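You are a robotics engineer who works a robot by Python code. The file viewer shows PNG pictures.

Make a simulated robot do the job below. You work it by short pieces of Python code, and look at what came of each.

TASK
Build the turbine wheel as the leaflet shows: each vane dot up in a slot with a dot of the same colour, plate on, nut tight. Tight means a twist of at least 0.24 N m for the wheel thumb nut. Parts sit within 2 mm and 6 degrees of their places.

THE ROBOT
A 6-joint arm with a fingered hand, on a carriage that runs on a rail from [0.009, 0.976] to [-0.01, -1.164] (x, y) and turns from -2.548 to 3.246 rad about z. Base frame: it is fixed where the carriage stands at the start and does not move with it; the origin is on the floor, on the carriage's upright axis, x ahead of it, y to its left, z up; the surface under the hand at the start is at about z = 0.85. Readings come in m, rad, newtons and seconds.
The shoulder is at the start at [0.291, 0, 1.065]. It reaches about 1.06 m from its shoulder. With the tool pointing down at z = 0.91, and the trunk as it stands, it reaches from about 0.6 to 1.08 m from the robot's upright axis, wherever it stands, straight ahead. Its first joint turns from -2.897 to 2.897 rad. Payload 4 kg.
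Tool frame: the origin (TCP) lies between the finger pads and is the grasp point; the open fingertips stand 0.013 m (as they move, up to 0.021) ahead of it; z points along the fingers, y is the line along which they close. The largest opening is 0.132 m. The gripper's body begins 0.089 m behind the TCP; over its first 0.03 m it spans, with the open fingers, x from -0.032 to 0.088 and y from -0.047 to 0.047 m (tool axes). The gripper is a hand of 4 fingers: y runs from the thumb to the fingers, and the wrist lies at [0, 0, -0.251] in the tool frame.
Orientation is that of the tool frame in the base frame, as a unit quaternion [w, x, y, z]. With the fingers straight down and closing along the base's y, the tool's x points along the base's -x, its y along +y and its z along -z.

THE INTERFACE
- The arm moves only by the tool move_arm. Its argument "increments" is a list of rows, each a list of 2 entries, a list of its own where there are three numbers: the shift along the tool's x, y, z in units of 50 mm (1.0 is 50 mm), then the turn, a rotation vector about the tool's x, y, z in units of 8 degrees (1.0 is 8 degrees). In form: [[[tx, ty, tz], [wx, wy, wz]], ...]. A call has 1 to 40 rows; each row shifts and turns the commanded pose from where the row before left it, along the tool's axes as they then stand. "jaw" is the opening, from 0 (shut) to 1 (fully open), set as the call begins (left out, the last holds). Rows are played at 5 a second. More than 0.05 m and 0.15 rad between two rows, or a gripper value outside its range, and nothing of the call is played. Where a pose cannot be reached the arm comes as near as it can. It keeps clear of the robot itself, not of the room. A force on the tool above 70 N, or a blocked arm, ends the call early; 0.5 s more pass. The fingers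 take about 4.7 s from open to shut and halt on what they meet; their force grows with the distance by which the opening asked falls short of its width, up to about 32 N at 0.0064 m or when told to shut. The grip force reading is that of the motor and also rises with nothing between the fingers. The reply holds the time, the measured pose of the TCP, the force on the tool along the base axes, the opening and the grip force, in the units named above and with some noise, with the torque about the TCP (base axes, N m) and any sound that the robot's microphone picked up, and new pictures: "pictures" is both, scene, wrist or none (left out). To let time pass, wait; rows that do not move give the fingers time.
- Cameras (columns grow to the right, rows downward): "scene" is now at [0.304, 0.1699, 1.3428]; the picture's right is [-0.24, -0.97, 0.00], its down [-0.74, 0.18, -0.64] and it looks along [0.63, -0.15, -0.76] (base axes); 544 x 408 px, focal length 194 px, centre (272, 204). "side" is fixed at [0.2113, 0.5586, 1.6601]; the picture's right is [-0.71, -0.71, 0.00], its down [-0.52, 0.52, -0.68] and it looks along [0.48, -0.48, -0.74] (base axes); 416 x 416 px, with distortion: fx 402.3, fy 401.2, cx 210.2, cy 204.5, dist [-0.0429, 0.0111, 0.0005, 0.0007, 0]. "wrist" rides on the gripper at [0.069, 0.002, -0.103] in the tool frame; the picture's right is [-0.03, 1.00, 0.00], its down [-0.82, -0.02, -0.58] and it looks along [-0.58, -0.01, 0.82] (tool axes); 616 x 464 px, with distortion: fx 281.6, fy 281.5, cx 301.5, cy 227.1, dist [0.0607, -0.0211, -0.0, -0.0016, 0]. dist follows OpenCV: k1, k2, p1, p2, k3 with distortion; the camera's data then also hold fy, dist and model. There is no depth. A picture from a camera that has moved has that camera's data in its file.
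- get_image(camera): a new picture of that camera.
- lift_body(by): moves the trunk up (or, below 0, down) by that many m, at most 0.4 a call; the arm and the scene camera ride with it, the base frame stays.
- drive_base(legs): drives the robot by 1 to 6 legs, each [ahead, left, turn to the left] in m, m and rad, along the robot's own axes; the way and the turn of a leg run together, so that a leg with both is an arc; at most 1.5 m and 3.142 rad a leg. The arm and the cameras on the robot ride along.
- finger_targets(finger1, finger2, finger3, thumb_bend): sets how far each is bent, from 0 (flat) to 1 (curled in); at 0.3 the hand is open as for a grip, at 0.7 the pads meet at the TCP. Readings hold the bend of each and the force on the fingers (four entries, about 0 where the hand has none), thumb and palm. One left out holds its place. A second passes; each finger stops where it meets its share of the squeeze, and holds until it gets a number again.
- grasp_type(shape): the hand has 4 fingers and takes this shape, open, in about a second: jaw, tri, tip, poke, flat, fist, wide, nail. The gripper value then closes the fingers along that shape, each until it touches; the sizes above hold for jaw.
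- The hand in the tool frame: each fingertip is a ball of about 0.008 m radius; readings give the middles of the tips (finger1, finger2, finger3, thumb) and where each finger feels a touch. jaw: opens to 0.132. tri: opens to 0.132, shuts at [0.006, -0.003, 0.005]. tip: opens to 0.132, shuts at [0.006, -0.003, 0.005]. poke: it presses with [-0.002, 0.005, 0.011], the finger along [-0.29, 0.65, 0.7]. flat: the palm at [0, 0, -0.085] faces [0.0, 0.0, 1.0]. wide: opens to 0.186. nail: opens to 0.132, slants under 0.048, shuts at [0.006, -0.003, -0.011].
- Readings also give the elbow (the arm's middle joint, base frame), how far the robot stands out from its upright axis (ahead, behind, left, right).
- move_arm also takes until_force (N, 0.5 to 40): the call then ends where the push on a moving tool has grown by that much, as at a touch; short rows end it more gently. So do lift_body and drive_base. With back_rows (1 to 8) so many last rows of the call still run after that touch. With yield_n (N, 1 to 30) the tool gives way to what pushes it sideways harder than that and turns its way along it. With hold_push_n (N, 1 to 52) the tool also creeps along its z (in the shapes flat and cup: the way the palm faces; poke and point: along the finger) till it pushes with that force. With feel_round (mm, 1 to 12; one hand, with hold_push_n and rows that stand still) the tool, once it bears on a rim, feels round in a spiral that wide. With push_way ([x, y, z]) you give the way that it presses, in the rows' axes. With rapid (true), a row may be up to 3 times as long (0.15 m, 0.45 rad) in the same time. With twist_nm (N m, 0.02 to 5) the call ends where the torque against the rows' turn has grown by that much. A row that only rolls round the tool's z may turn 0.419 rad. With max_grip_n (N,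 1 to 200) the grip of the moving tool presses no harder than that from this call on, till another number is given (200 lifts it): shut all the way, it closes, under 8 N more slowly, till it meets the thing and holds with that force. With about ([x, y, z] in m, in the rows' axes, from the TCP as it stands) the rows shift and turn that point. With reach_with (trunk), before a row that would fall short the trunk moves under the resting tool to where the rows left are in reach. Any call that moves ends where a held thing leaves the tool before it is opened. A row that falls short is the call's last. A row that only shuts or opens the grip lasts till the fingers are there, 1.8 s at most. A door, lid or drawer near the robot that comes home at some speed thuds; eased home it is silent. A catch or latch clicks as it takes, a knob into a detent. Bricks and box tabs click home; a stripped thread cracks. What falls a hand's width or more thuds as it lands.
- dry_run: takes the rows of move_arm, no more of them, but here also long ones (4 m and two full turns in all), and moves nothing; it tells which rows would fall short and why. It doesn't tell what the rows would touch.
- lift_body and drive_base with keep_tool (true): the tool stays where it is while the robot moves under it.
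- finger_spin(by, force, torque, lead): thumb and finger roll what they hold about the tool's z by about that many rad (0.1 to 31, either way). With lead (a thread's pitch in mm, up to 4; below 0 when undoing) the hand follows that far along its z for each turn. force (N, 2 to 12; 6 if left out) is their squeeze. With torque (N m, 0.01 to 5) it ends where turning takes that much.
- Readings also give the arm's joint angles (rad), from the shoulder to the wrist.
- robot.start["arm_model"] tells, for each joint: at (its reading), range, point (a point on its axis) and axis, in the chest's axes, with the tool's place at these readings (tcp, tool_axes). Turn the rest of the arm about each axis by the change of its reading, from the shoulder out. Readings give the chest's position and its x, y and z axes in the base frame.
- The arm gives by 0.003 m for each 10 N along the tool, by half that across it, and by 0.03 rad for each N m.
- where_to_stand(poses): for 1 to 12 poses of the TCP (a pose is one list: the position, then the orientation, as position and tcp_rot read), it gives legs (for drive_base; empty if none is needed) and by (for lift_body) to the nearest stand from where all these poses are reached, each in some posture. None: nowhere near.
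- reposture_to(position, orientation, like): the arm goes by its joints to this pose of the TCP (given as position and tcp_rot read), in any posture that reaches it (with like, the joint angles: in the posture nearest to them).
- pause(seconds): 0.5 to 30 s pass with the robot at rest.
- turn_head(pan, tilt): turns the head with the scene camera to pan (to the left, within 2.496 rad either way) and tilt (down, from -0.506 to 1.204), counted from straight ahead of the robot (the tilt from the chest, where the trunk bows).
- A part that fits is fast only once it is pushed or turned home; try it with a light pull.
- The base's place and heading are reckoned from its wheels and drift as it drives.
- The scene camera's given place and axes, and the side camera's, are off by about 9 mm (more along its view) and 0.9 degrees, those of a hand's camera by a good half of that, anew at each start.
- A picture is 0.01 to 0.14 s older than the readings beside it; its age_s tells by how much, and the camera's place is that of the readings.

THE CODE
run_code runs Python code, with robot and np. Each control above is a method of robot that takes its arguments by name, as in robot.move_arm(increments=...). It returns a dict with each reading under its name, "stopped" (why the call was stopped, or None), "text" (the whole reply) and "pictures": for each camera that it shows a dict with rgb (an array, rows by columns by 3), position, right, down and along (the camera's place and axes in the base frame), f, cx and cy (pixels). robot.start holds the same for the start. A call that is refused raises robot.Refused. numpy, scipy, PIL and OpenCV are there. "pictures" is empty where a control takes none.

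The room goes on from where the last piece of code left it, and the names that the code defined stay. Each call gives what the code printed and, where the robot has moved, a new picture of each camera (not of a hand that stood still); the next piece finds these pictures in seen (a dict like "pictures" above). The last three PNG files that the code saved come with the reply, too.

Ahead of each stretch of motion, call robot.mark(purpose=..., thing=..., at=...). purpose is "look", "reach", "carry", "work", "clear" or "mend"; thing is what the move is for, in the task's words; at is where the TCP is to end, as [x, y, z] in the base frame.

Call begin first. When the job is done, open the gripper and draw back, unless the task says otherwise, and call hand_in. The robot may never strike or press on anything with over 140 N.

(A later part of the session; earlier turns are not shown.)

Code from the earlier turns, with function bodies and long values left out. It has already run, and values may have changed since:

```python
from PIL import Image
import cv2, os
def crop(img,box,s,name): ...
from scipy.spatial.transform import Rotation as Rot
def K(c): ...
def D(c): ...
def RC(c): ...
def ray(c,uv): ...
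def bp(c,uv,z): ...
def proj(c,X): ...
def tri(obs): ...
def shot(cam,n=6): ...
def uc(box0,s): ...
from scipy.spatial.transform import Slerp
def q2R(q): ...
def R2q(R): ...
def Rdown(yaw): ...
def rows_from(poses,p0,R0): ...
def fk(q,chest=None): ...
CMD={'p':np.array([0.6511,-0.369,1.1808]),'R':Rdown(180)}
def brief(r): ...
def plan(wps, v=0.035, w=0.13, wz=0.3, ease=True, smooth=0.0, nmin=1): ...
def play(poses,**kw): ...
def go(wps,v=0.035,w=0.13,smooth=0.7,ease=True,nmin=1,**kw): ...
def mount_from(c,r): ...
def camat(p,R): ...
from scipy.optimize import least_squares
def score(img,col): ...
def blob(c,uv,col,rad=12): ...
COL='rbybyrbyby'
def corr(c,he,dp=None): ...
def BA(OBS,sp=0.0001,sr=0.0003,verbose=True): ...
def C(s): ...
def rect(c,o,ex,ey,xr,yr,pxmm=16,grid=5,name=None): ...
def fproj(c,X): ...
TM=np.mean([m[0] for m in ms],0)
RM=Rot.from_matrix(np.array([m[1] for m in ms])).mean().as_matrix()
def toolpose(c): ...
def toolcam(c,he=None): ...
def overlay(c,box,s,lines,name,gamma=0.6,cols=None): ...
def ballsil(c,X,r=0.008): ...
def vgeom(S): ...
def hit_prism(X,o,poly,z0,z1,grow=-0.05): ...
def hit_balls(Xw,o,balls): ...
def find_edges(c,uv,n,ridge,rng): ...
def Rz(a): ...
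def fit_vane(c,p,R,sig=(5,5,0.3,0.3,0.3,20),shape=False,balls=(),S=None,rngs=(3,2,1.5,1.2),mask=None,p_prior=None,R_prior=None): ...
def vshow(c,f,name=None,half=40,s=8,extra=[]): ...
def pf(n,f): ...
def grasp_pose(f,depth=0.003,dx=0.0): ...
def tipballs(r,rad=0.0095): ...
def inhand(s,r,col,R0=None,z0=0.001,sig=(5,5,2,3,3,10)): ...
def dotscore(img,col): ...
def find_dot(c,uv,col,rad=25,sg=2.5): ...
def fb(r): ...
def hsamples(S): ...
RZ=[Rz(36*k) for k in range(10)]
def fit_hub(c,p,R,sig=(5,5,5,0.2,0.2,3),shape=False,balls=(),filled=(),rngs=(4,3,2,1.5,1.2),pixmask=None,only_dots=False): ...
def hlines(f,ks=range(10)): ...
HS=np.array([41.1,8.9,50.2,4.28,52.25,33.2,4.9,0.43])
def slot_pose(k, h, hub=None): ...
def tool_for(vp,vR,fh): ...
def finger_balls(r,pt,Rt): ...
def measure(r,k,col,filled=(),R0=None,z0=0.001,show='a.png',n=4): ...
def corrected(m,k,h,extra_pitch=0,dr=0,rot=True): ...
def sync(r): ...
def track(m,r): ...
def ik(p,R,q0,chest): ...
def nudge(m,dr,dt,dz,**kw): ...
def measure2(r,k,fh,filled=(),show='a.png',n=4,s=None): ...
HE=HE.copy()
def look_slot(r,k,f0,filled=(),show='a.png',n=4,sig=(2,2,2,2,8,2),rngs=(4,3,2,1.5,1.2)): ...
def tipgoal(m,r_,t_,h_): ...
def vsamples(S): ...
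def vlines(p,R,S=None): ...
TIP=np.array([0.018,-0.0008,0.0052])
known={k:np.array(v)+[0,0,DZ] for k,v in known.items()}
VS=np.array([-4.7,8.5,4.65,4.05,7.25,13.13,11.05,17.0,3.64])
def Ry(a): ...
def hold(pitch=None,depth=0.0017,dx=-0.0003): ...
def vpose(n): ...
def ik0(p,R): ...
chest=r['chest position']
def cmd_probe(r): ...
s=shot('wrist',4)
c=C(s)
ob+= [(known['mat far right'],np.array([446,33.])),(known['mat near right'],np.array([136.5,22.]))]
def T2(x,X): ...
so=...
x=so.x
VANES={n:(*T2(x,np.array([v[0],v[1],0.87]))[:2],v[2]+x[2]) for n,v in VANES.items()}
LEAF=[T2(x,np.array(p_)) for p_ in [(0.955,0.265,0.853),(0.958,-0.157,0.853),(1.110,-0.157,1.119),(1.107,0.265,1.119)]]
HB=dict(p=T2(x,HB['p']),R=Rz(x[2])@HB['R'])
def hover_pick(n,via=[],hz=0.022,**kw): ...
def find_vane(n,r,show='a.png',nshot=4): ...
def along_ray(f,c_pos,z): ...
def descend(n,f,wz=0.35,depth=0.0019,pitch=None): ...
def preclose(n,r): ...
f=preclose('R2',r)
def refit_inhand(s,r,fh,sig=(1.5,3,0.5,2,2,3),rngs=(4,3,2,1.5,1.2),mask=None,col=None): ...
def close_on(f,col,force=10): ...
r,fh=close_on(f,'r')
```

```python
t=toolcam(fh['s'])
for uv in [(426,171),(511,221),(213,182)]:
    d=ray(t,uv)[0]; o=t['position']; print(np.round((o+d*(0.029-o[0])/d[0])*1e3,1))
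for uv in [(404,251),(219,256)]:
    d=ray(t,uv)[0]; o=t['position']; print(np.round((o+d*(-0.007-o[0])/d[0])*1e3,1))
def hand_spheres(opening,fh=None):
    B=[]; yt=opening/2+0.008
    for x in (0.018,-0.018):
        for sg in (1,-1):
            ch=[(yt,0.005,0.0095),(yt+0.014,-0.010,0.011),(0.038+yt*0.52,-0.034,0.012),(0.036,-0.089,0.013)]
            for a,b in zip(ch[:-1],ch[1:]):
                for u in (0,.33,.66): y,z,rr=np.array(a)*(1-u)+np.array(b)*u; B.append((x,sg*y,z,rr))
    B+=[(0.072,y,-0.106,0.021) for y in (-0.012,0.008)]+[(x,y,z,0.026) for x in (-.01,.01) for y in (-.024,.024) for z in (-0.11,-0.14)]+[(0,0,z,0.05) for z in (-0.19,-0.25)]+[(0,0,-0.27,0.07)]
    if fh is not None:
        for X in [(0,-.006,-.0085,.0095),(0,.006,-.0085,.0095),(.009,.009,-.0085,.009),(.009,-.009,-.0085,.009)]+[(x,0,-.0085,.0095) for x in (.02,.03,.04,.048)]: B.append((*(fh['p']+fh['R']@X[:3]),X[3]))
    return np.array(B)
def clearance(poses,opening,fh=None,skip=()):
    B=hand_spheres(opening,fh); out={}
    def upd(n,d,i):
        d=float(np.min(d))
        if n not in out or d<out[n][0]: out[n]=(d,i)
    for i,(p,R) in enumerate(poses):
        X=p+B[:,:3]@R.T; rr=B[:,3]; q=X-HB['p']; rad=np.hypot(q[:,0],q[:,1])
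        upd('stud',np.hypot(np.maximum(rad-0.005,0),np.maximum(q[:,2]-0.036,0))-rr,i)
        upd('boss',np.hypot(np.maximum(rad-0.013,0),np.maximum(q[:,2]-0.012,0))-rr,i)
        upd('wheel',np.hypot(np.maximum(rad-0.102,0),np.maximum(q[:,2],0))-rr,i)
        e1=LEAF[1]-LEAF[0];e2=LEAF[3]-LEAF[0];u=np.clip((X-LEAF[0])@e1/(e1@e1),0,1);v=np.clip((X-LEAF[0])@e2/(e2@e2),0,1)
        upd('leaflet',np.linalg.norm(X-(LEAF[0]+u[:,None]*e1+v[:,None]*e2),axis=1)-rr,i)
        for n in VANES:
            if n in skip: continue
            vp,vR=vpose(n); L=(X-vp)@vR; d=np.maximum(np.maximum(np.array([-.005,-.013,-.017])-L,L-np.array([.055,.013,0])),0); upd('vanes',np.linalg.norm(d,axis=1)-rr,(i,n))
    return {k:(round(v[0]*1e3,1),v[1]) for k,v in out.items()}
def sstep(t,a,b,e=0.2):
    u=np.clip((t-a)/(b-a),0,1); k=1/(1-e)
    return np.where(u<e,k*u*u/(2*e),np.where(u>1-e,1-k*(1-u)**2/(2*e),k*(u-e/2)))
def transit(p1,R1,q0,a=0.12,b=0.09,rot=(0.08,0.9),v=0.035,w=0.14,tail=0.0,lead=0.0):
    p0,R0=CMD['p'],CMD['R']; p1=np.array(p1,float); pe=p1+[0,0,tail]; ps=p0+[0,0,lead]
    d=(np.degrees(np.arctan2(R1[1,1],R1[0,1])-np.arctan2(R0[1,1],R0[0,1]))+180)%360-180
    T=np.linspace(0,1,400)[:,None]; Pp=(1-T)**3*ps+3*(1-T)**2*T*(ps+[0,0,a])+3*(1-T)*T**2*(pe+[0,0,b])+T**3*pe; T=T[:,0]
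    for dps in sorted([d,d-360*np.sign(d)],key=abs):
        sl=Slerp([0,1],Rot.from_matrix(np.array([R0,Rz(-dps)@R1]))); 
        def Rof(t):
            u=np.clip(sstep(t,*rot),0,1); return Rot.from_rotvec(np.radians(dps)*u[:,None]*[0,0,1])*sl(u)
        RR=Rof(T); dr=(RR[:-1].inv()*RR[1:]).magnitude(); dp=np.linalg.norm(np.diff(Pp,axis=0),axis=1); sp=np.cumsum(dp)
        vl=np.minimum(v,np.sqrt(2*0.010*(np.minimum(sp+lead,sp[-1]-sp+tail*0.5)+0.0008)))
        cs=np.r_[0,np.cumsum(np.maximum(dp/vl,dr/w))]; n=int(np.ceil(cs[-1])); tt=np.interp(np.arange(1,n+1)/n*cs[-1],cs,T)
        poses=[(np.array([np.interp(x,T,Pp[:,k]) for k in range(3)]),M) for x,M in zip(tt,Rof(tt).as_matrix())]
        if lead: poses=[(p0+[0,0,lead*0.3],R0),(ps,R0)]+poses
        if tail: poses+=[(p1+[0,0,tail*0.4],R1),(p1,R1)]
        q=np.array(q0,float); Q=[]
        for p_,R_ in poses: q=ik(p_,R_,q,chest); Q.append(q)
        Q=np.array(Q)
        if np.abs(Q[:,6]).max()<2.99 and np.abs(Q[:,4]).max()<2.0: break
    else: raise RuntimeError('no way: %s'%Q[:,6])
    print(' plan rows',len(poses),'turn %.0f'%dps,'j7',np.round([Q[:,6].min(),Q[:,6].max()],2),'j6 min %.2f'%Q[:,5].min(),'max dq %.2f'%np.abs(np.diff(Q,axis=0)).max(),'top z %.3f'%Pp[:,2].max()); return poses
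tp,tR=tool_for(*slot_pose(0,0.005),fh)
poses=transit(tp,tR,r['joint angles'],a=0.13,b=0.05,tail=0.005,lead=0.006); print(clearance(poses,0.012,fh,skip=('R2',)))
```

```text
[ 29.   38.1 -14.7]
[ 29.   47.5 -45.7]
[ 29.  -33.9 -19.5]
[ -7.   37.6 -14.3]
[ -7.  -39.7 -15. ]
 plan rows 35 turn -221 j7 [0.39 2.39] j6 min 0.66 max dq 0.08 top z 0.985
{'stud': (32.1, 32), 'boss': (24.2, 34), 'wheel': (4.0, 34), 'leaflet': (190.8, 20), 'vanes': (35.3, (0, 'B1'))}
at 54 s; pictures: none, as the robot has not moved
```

```python
FILLED=[5]
def at_slot(r,k,fh,col,refit=True):
    s=shot('wrist',5)
    if refit: t,fh=refit_inhand(s,r,fh,sig=(0.7,3,0.5,2,3,3),col=col); fh['s']=s
    m=measure2(r,k,fh,filled=FILLED,s=s); track(m,r); return m
robot.mark(purpose='carry',thing='second red-dot vane',at=list(map(float,tp-[0,0,0.011])))
r=play(poses); fb(r); VANES.pop('R2')
m=at_slot(r,0,fh,'r')
```

```text
t 61.8 pos [0.725, 0.0114, 0.9431] err mm [-1.4  0.8 -1.2] rot err [-0.08  0.53  0.07] F [1.0, 0.0, -1.7] T [0.04, 0.01, 0.0] open 0.0112 grip 4.3 ff [5.7, 0.0, 0.0, 0.0, 4.8, 0.0] q [0.527, 0.442, 0.0, 1.962, 0.375, 0.949, 2.374] STOP: None
   extra {'touch': [[0.0191, 0.0085, 0.0071], None, None, [0.0194, -0.0084, 0.004]], "joints allow a turn about the tool's z of": [0.524, -5.236]}
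  bend [0.67, 0.71, 0.71, 0.66] ff [5.7, 0.0, 0.0, 0.0, 4.8, 0.0] tips [0.0183, 0.0132, 0.0053] [0.0182, -0.0131, 0.0052] touch [[0.0191, 0.0085, 0.0071], None, None, [0.0194, -0.0084, 0.004]] open 0.0112 None
  in hand [17.87 -1.55  2.25] [-178.3  -22.6  177.7] rms 0.21 n 90 shift (vane axes) [-0.38 -0.18  0.33] turn [-2.1  2.5 -2.1]
 hub p [ 0.7311 -0.0519  0.915 ] ypr [89.78 -0.11 -0.07] rms 0.30 n 352 sd [0.03 0.02 0.04 0.06 0.07 0.04]
 underside in slot axes mm [1.26 4.52 4.75] turn deg [-1.72  2.66 -2.1 ]
 true-cmd mm [-5.24  2.45 -0.6 ] dq mrad [-6.1 -3.2  0.   5.2 -6.  -0.   7.7] step [ 473.1   90.2    0.  -197.   936.   258.4 2026. ]
at 62 s; pictures: scene, wrist, side, a.png
```

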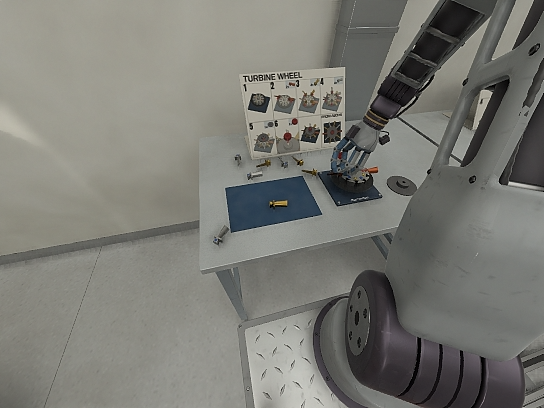

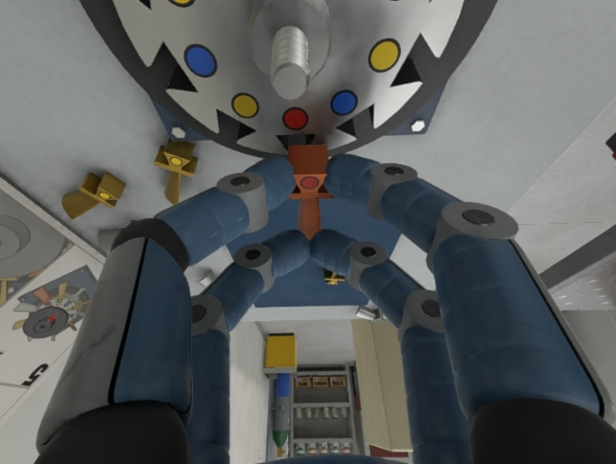

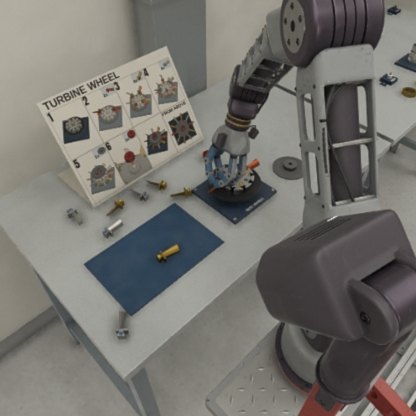

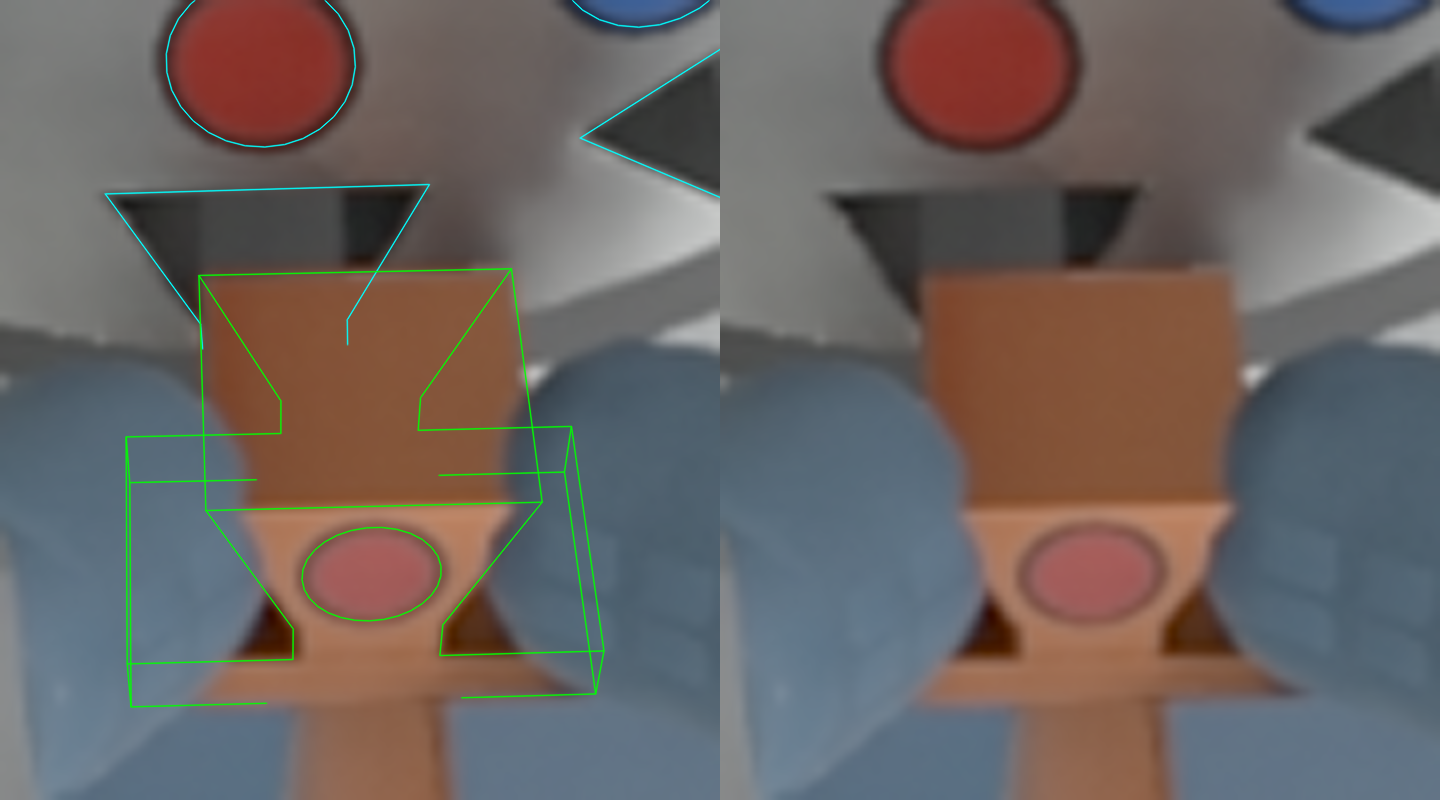

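```python
RDOT=0.0462
HOFF={5:np.array([0.7270,-0.0498,0.9148]),0:m['h']['p'].copy()}
HB['p']=np.array([0.7290,-0.0508,0.9147])
def align(m,k,h,col,refit=False,v=0.002):
    t1,R1_=corrected(m,k,h); r=go([(t1+[0,0,min(0.0015,max(0,m['bot'][2]-h)*0.5)],R1_),(t1,R1_)],v=v,w=0.05,ease=False,smooth=0); fb(r)
    return r,at_slot(r,k,m['fh'],col,refit)
r,m=align(m,0,0.0015,'r')
```

```text
t 62.9 pos [0.7291, 0.0086, 0.941] err mm [-2.   0.6 -0.8] rot err [-0.03  0.17  0.03] F [0.6, -0.2, -1.0] T [-0.02, -0.01, -0.01] open 0.0112 grip 4.4 ff [5.7, 0.0, 0.1, 0.0, 4.7, 0.1] q [0.536, 0.485, 0.0, 1.909, 0.377, 1.019, 2.34] STOP: None
   extra {'touch': [[0.0198, 0.0092, 0.007], None, None, [0.0196, -0.0085, 0.0043]], "joints allow a turn about the tool's z of": [0.524, -5.236]}
  bend [0.67, 0.71, 0.71, 0.66] ff [5.7, 0.0, 0.1, 0.0, 4.7, 0.1] tips [0.0183, 0.0132, 0.0053] [0.0182, -0.0131, 0.0052] touch [[0.0198, 0.0092, 0.007], None, None, [0.0196, -0.0085, 0.0043]] open 0.0112 None
 hub p [ 0.7306 -0.0521  0.9149] ypr [89.67 -0.16  0.04] rms 0.35 n 338 sd [0.03 0.02 0.03 0.06 0.07 0.04]
 underside in slot axes mm [-0.15  1.06  1.1 ] turn deg [-0.24  0.07 -0.01]
 true-cmd mm [-4.68  2.8  -0.01] dq mrad [-4.6 -6.2  0.  11.  -2.7 -5.7 -0.2] step [  7.5  46.    0.  -58.8  -1.3  75.6 -26.1]
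at 63 s; pictures: scene, wrist, side, a.png
```

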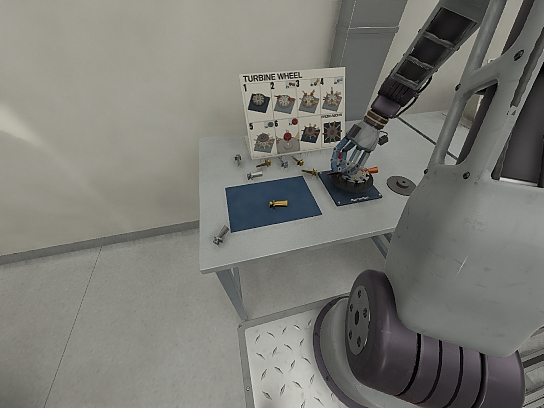

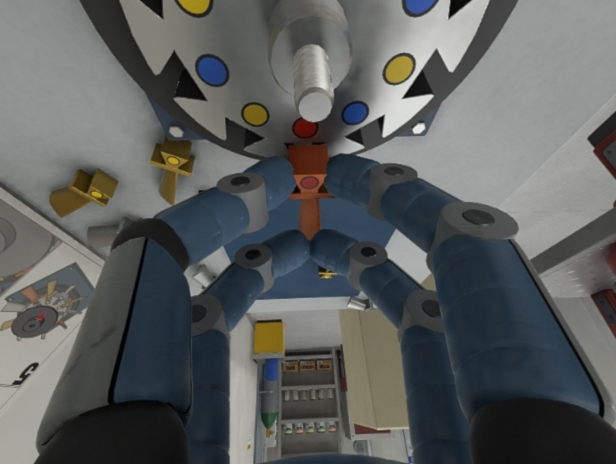

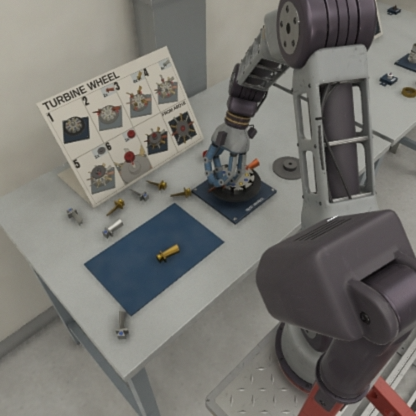

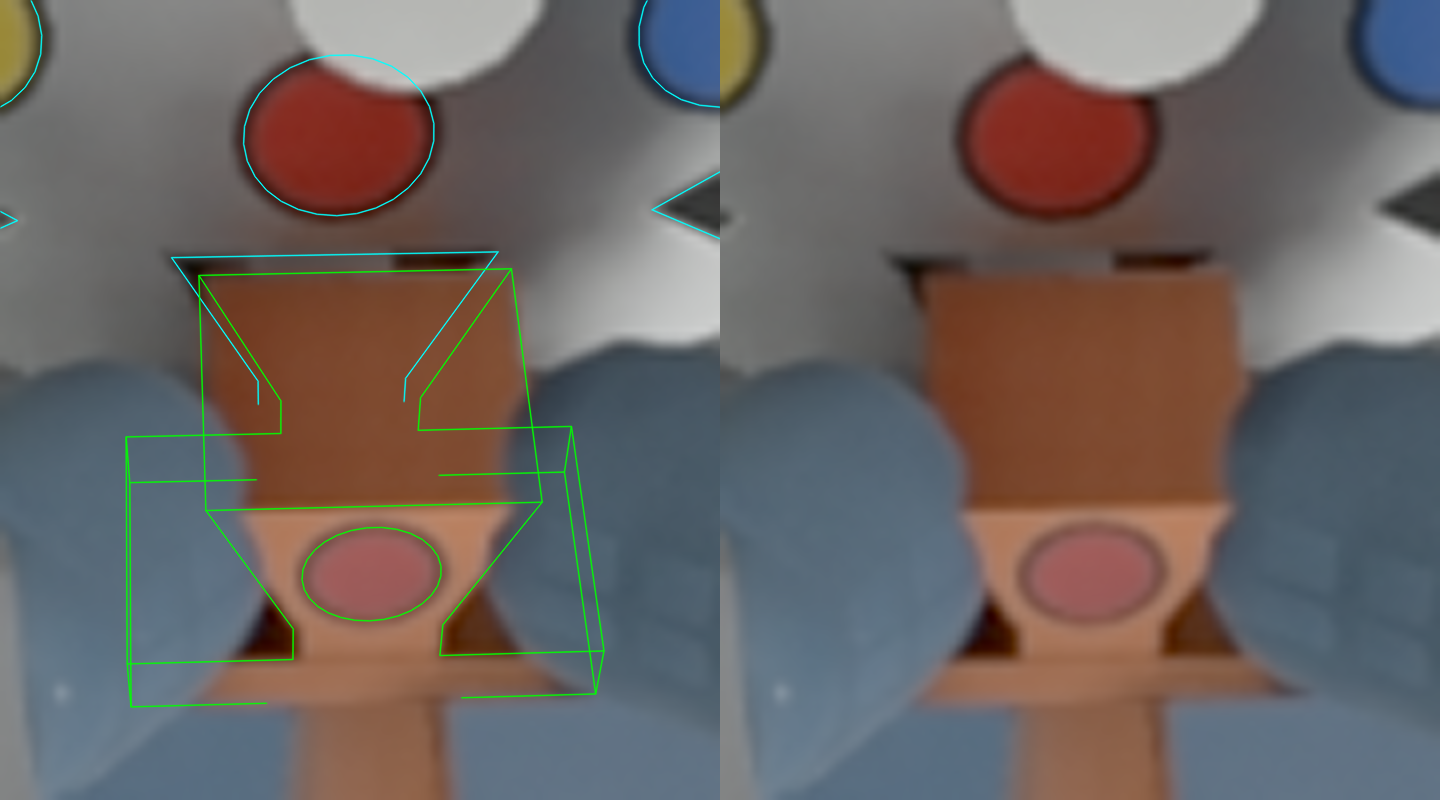

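```python
def steps(m,L,**kw):
    P=CMD['p']+np.cumsum(np.array(L,float),0)@m['Rs'].T*1e-3
    r=play([(p,CMD['R']) for p in P],**kw); fb(r); return r
def dot_shift(s,fh):
    # shift of the vane's top in the picture since fh was measured (px)
    u=np.round(fproj(toolcam(s),fh['p'])).astype(int); g=lambda im:cv2.GaussianBlur(np.log(im['rgb'][...,0]+5).astype(np.float32),(0,0),0.7)-cv2.GaussianBlur(np.log(im['rgb'][...,0]+5).astype(np.float32),(0,0),2.5)
    Z=5; A=cv2.resize(g(fh['s'])[u[1]-8:u[1]+12,u[0]-11:u[0]+12],None,fx=Z,fy=Z,interpolation=cv2.INTER_CUBIC); B=cv2.resize(g(s)[u[1]-18:u[1]+22,u[0]-21:u[0]+22],None,fx=Z,fy=Z,interpolation=cv2.INTER_CUBIC)
    Rm=cv2.matchTemplate(B,A,cv2.TM_CCOEFF_NORMED); _,mx,_,loc=cv2.minMaxLoc(Rm); d=np.array(loc)/Z-10; print(' top moved in hand px',d,'match %.2f'%mx); return d
r=steps(m,[(0.15,-0.8,-0.5),(0,-0.3,-0.7),(0,-0.1,-1.3)])
m=at_slot(r,0,m['fh'],'r',False); d=dot_shift(m['s'],m['fh'])
```

```text
t 63.9 pos [0.731, 0.0096, 0.9386] err mm [-1.3  1.4 -0.7] rot err [-0.2   0.15  0.11] F [-0.1, 0.3, -0.3] T [-0.01, 0.01, 0.01] open 0.0112 grip 4.3 ff [5.9, 0.0, 0.0, 0.0, 4.6, 0.0] q [0.534, 0.492, 0.0, 1.906, 0.379, 1.016, 2.342] STOP: None
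   extra {'touch': [[0.0189, 0.0092, 0.0069], None, None, [0.0191, -0.0092, 0.0043]], "joints allow a turn about the tool's z of": [0.524, -5.236]}
  bend [0.67, 0.71, 0.71, 0.66] ff [5.9, 0.0, 0.0, 0.0, 4.6, 0.0] tips [0.0183, 0.0132, 0.0053] [0.0182, -0.0131, 0.0052] touch [[0.0189, 0.0092, 0.0069], None, None, [0.0191, -0.0092, 0.0043]] open 0.0112 None
 hub p [ 0.7311 -0.0536  0.918 ] ypr [89.58 -0.01  0.24] rms 0.52 n 126 sd [0.05 0.04 0.06 0.09 0.1  0.07]
 underside in slot axes mm [ 1.92 -2.6  -4.24] turn deg [-0.49 -0.12  0.19]
 true-cmd mm [-2.26  4.67 -2.86] dq mrad [-5.2 -4.8  0.   9.4 -2.1 -4.4  2.5] step [-1.4  5.6  0.  -1.4  1.4 -4.2 -0.7]
 top moved in hand px [0.  0.2] match 0.99
at 64 s; pictures: scene, wrist, side, a.png
```

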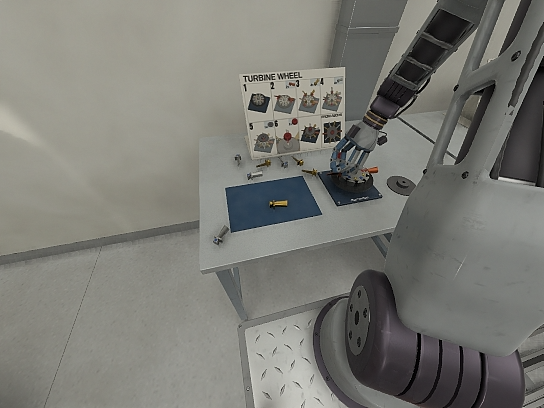

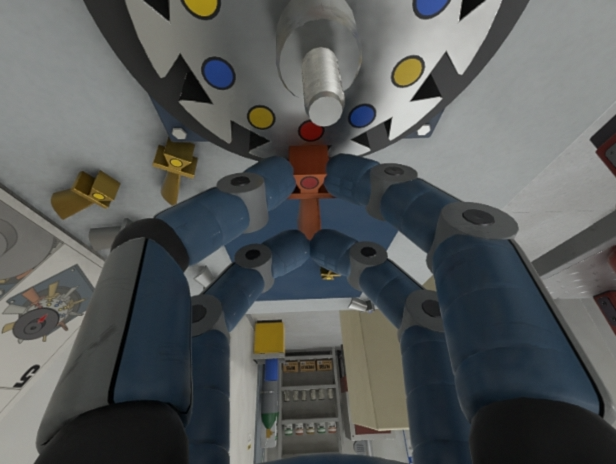

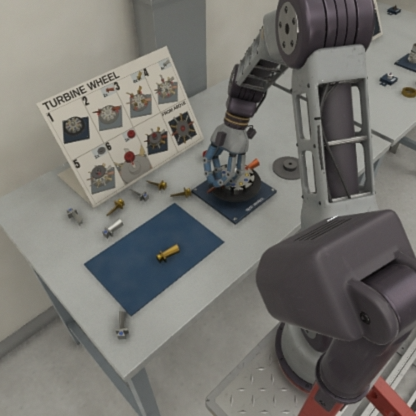

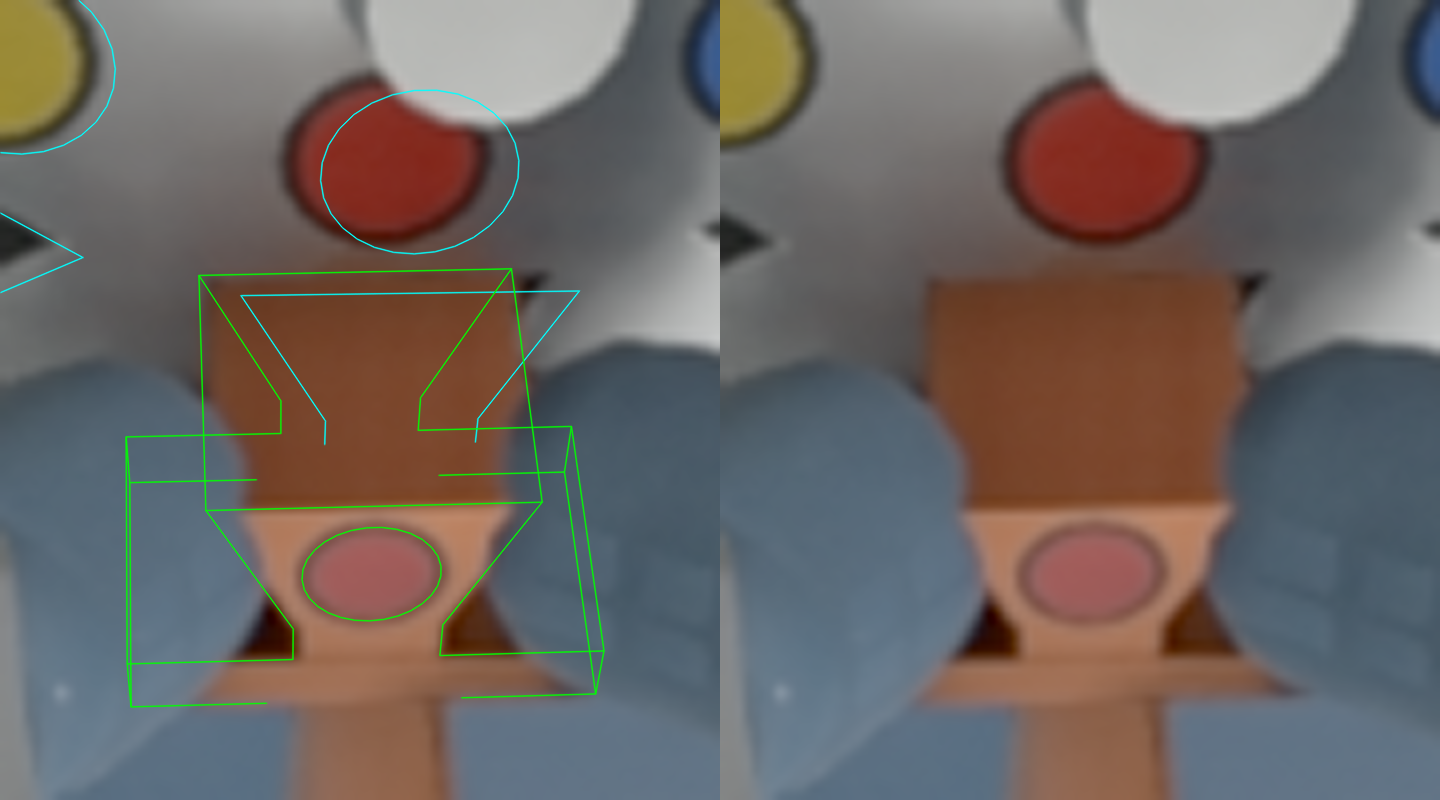

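```python
_fit_hub=fit_hub
def hub_init(c,p,R,balls,rad=16):
    ob=[]
    for k in range(10):
        X=p+R@RZ[k]@[0.0332,0,0.0004]; uv=fproj(c,X); d=X-c['position']
        if not(14<uv[0]<602 and 16<uv[1]<450) or d@c['along']/np.linalg.norm(d)<0.6: continue
        if hit_balls(X[None],c['position'],[(b,r_+0.004) for b,r_ in balls]+[(p+[0,0,0.032],0.007)])[0]: continue
        u2=find_dot(c,uv,COL[k],rad,sg=6); b=blob(c,u2,COL[k],24)
        if b is not None: ob.append((X,b))
    if len(ob)<2: return p
    so=least_squares(lambda x:np.r_[np.ravel([fproj(c,X+x*1e-3)-uv for X,uv in ob]),x/np.array([6,6,2])],np.zeros(3),loss='soft_l1',f_scale=0.7)
    return p+so.x*1e-3
def fit_hub(c,p,R,**kw):
    kw['rngs']=(3,2,1.5,1.2); return _fit_hub(c,hub_init(c,p,R,kw.get('balls',())),R,**kw)
HS[6]=5.05
m=measure2(r,0,m['fh'],filled=FILLED,s=m['s'])
c=C(m['s']); h=_fit_hub(c,m['h']['p'],m['h']['R'],shape=True,balls=finger_balls(r,m['pt'],m['Rt']),filled=(0,5),rngs=(1.5,1.2)); pf('h',h); print(h['S'])
```

```text
hub p [ 0.7325 -0.0518  0.9147] ypr [89.66  0.03 -0.1 ] rms 0.33 n 340 sd [0.03 0.02 0.03 0.05 0.06 0.04]
 underside in slot axes mm [ 0.07 -1.24 -0.92] turn deg [-0.15 -0.16  0.1 ]
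h p [ 0.7325 -0.0519  0.9149] ypr [89.63  0.06 -0.2 ] rms 0.27 n 335 sd [0.03 0.04 0.1  0.06 0.06 0.04]
[40.9366  9.006  50.2375  4.3515 52.1344 33.2     5.0156  0.2638]
at 64 s; pictures: a.png
```

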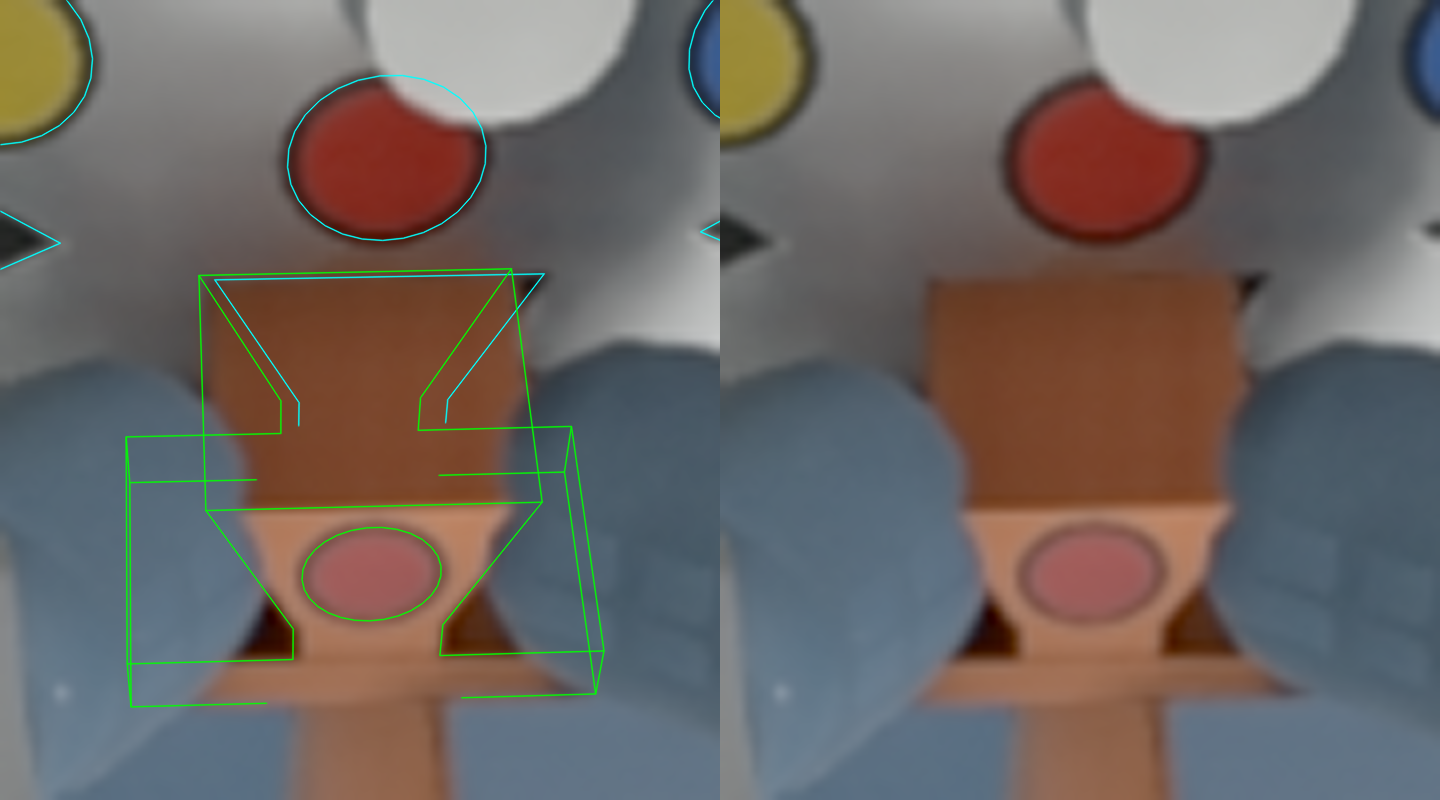

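```python
HS=np.array([41.0,9.0,50.2,4.35,52.15,33.2,5.02,0.33])
r=steps(m,[(0.1,0.8,-0.3),(0,0,-1.5)])
m=at_slot(r,0,m['fh'],'r',False); d=dot_shift(m['s'],m['fh'])
```

```text
t 64.8 pos [0.7299, 0.0079, 0.9376] err mm [-1.6 -0.4  0.1] rot err [-0.03  0.17  0.03] F [-0.9, 0.7, -1.1] T [0.04, 0.0, -0.03] open 0.0112 grip 4.4 ff [3.9, 0.1, 0.0, 0.1, 4.6, 0.1] q [0.536, 0.494, 0.0, 1.908, 0.379, 1.014, 2.339] STOP: None
   extra {'touch': [[0.0217, 0.0081, 0.0043], None, None, [0.0192, -0.0091, 0.0032]], "joints allow a turn about the tool's z of": [0.524, -5.236]}
  bend [0.67, 0.71, 0.71, 0.66] ff [3.9, 0.1, 0.0, 0.1, 4.6, 0.1] tips [0.0183, 0.0132, 0.0053] [0.0182, -0.0131, 0.0052] touch [[0.0217, 0.0081, 0.0043], None, None, [0.0192, -0.0091, 0.0032]] open 0.0112 None
 hub p [ 0.7314 -0.0519  0.9161] ypr [89.58 -0.04 -0.2 ] rms 0.28 n 343 sd [0.02 0.02 0.03 0.05 0.06 0.03]
 underside in slot axes mm [-0.74 -0.26 -2.46] turn deg [-0.08 -0.19  0.1 ]
 true-cmd mm [-3.74  1.9   0.75] dq mrad [-3.9 -4.5  0.   8.3 -3.  -2.1  2.2] step [ 0.7  1.7  0.   3.1  0.9 -4.4 -2.6]
 top moved in hand px [0.  0.2] match 0.95
at 65 s; pictures: scene, wrist, side, a.png
```

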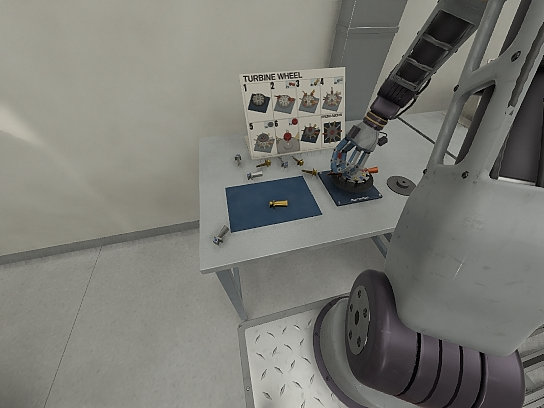

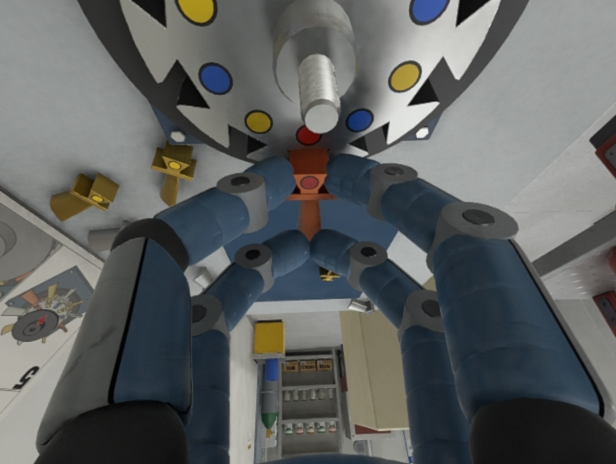

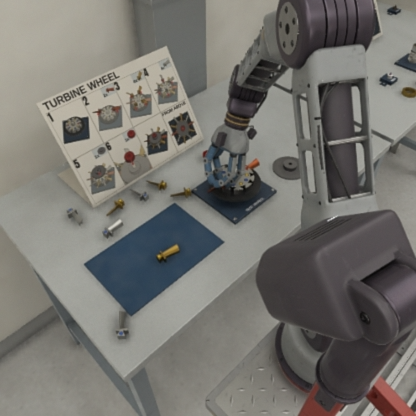

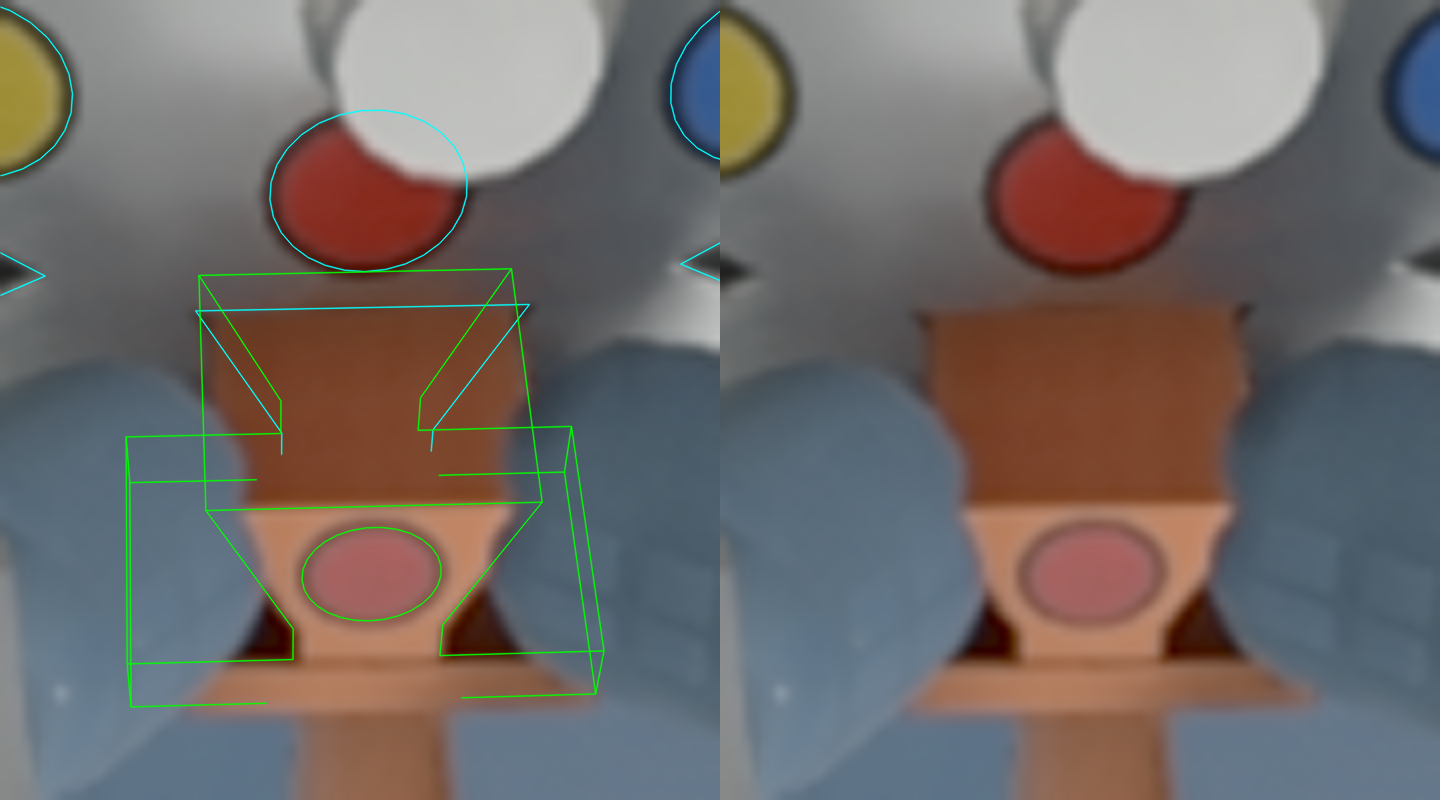

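```python
def tip_in_slot(m): return m['Rs'].T@(m['pt']+m['Rt']@TIP-m['h']['p'])
def sink_release(m,k,dr=0.0,dt=0.0,hmin=10.0):
    tip=tip_in_slot(m)*1e3; dz=hmin-tip[2]; print(' tip',np.round(tip,1))
    if dz<-0.5:
        n=max(1,int(np.ceil(-dz/2))); r=steps(m,[(dr/n,dt/n,dz/n)]*n); tip=tip+[dr,dt,dz]
        d=dot_shift(shot('wrist',2),m['fh'])
        if np.hypot(*d)>3.5: print('vane moved in the pinch; not released'); return r,None
    pa=CMD['p']+m['Rs']@(np.array([48.5,0,21.5])-tip)*1e-3; p0=CMD['p']
    r=play([(p0,CMD['R']),(p0+(pa-p0)*[.3,.3,.55],CMD['R']),(pa,CMD['R'])],jaw=0.165); fb(r)
    return r,look_slot(r,k,(np.array([0.0488,0,0.009]),Ry(10)),filled=FILLED)
def press(m,k,name,hend=8.7):
    pb=tipgoal(m,45.7,0,hend); pa=tipgoal(m,48.0,0,max(19.5,min(m['tip'][2]*1e3,m['fs'][0][2]*1e3+10.5))); p0=CMD['p']
    robot.mark(purpose='work',thing=name,at=list(map(float,pb)))
    r=play([(p0,CMD['R'])]+[(pa+(pb-pa)*t,CMD['R']) for t in np.linspace(0,1,6)],jaw=0.0,until_force=7); fb(r)
    if r['stopped']: CMD['p']=cmd_probe(r)
    return r
r,m2=sink_release(m,0,dr=0.5)
```

```text
tip [46.4  0.6 11.8]
t 65.2 pos [0.7306, 0.0081, 0.937] err mm [-0.9 -0.7  1.3] rot err [-0.03  0.17  0.03] F [-0.6, 2.1, -0.1] T [0.03, 0.03, 0.0] open 0.0112 grip 4.3 ff [4.0, 0.1, 0.0, 0.0, 4.5, 0.1] q [0.536, 0.496, 0.0, 1.908, 0.38, 1.011, 2.337] STOP: None
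   extra {'touch': [[0.0206, 0.0075, 0.0042], None, None, [0.0193, -0.0085, 0.0035]], "joints allow a turn about the tool's z of": [0.524, -5.236]}
  bend [0.67, 0.71, 0.71, 0.66] ff [4.0, 0.1, 0.0, 0.0, 4.5, 0.1] tips [0.0183, 0.0132, 0.0053] [0.0182, -0.0131, 0.0052] touch [[0.0206, 0.0075, 0.0042], None, None, [0.0193, -0.0085, 0.0035]] open 0.0112 None
 top moved in hand px [0.  0.2] match 0.95
t 67.1 pos [0.7306, 0.0114, 0.9464] err mm [-1.5  1.  -0.8] rot err [-0.19  0.17  0.03] F [-0.5, -0.3, 0.4] T [0.0, 0.03, -0.01] open 0.022 grip 0.0 ff [0.0, 0.0, 0.1, 0.1, 0.0, 0.0] q [0.532, 0.478, 0.0, 1.902, 0.375, 1.031, 2.349] STOP: None
   extra {"joints allow a turn about the tool's z of": [0.524, -5.236]}
  bend [0.63, 0.64, 0.64, 0.63] ff [0.0, 0.0, 0.1, 0.1, 0.0, 0.0] tips [0.0174, 0.0194, 0.0049] [0.0169, -0.0196, 0.0056] touch None open 0.022 None
 hub p [ 0.7325 -0.0519  0.9149] ypr [89.79  0.05 -0.08] rms 0.21 n 319 sd [0.03 0.02 0.04 0.07 0.07 0.05]
 dot [49.89  0.12  7.23] back-bottom [42.38  0.15 -8.77] turn [ 0.   9.4 -0.1] rms 0.19 tips [48.  20.3 22.1] [ 49.8 -18.6  20.7]
at 67 s; pictures: scene, wrist, side, a.png
```

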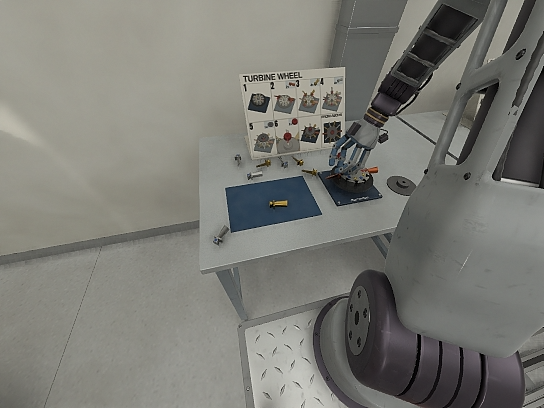

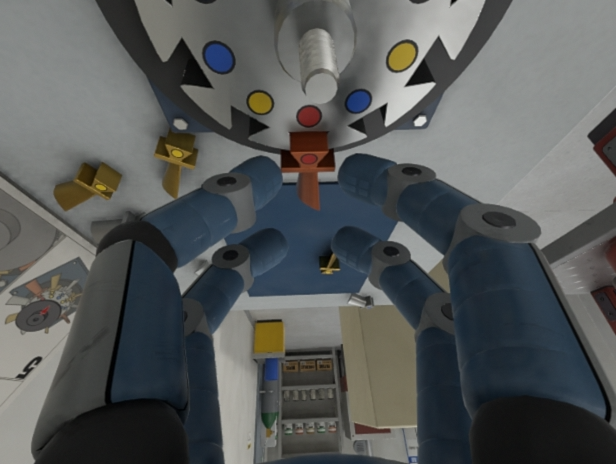

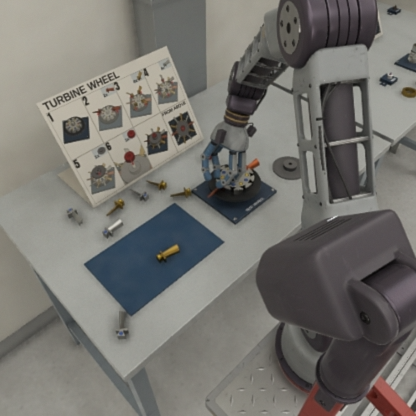

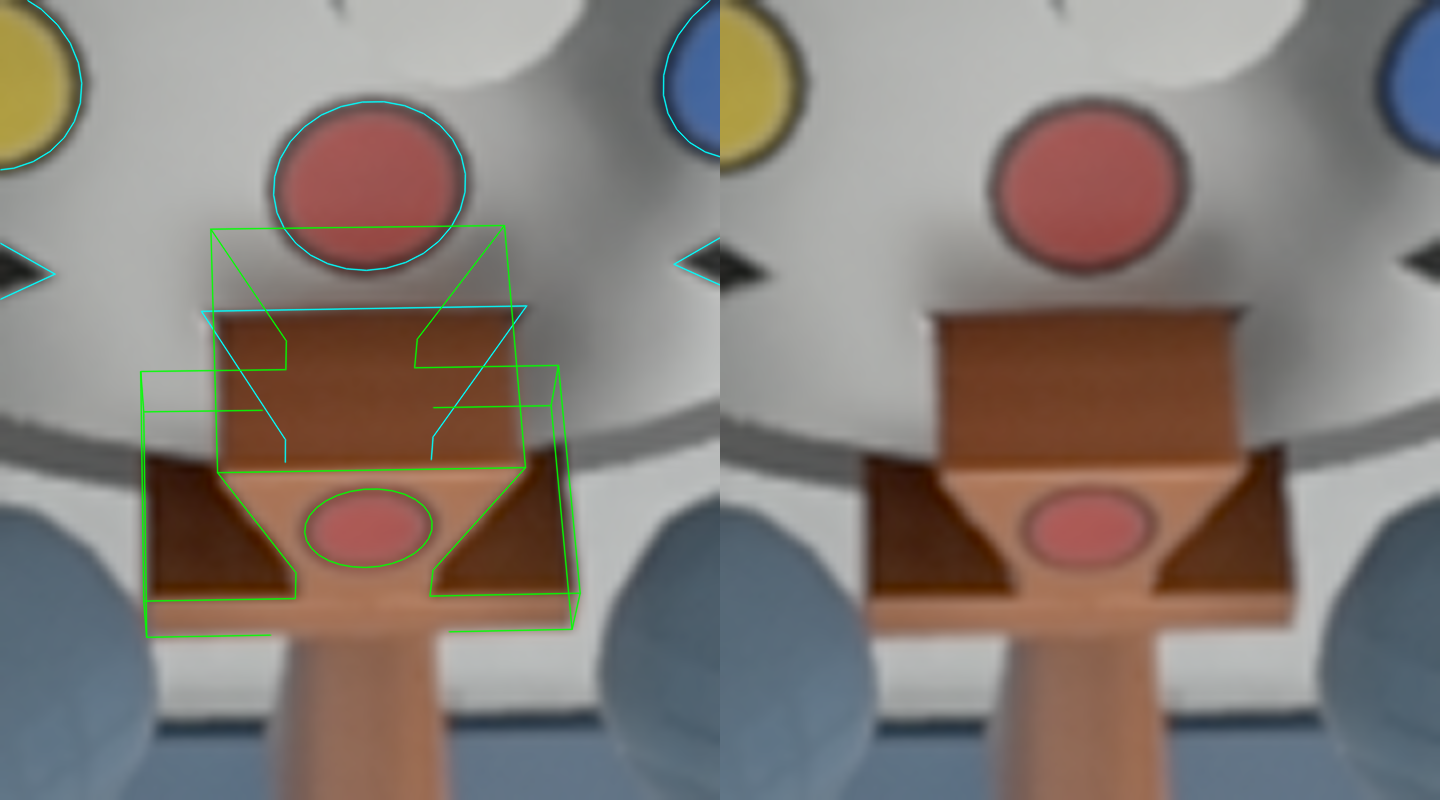

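```python
r=press(m2,0,'second red-dot vane')
def after_press(r,k):
    s=shot('wrist',4); c=C(s); pt,Rt=toolpose(s)
    h=fit_hub(c,HB['p'].copy(),HB['R'],sig=(3,3,3,0.15,0.15,0.3),balls=finger_balls(r,pt,Rt),filled=FILLED+[k]); vp,vR=slot_pose(k,-0.018,h); Rs=h['R']@RZ[k]
    print(' tip',np.round(Rs.T@(pt+Rt@TIP-h['p'])*1e3,1)); u=fproj(c,vp).astype(int); box=(u[0]-45,u[1]-45,u[0]+45,u[1]+45)
    Image.fromarray(np.hstack([overlay(c,box,7,hlines(h,[k])+vlines(vp,vR)[-1:],None,cols=[(0,255,255)]*2+[(0,255,0)]),overlay(c,box,7,[],None)])).save('a.png'); HOFF[k]=h['p'].copy()
after_press(r,0)
```

```text
t 69.8 pos [0.7306, 0.0088, 0.9351] err mm [-1.6  0.9  0.2] rot err [-0.03  0.17  0.03] F [-0.2, -0.2, 0.3] T [-0.02, 0.0, 0.02] open 0.0 grip 10.5 ff [0.0, 0.0, 0.0, 0.0, 0.0, 0.1] q [0.536, 0.497, 0.0, 1.906, 0.379, 1.011, 2.337] STOP: None
   extra {"joints allow a turn about the tool's z of": [0.524, -5.236]}
  bend [0.7, 0.71, 0.71, 0.7] ff [0.0, 0.0, 0.0, 0.0, 0.0, 0.1] tips [0.0184, 0.0079, 0.0062] [0.0179, -0.0037, 0.0054] touch None open 0.0 None
 tip [45.9  0.1  9.9]
at 70 s; pictures: scene, wrist, side, a.png
```

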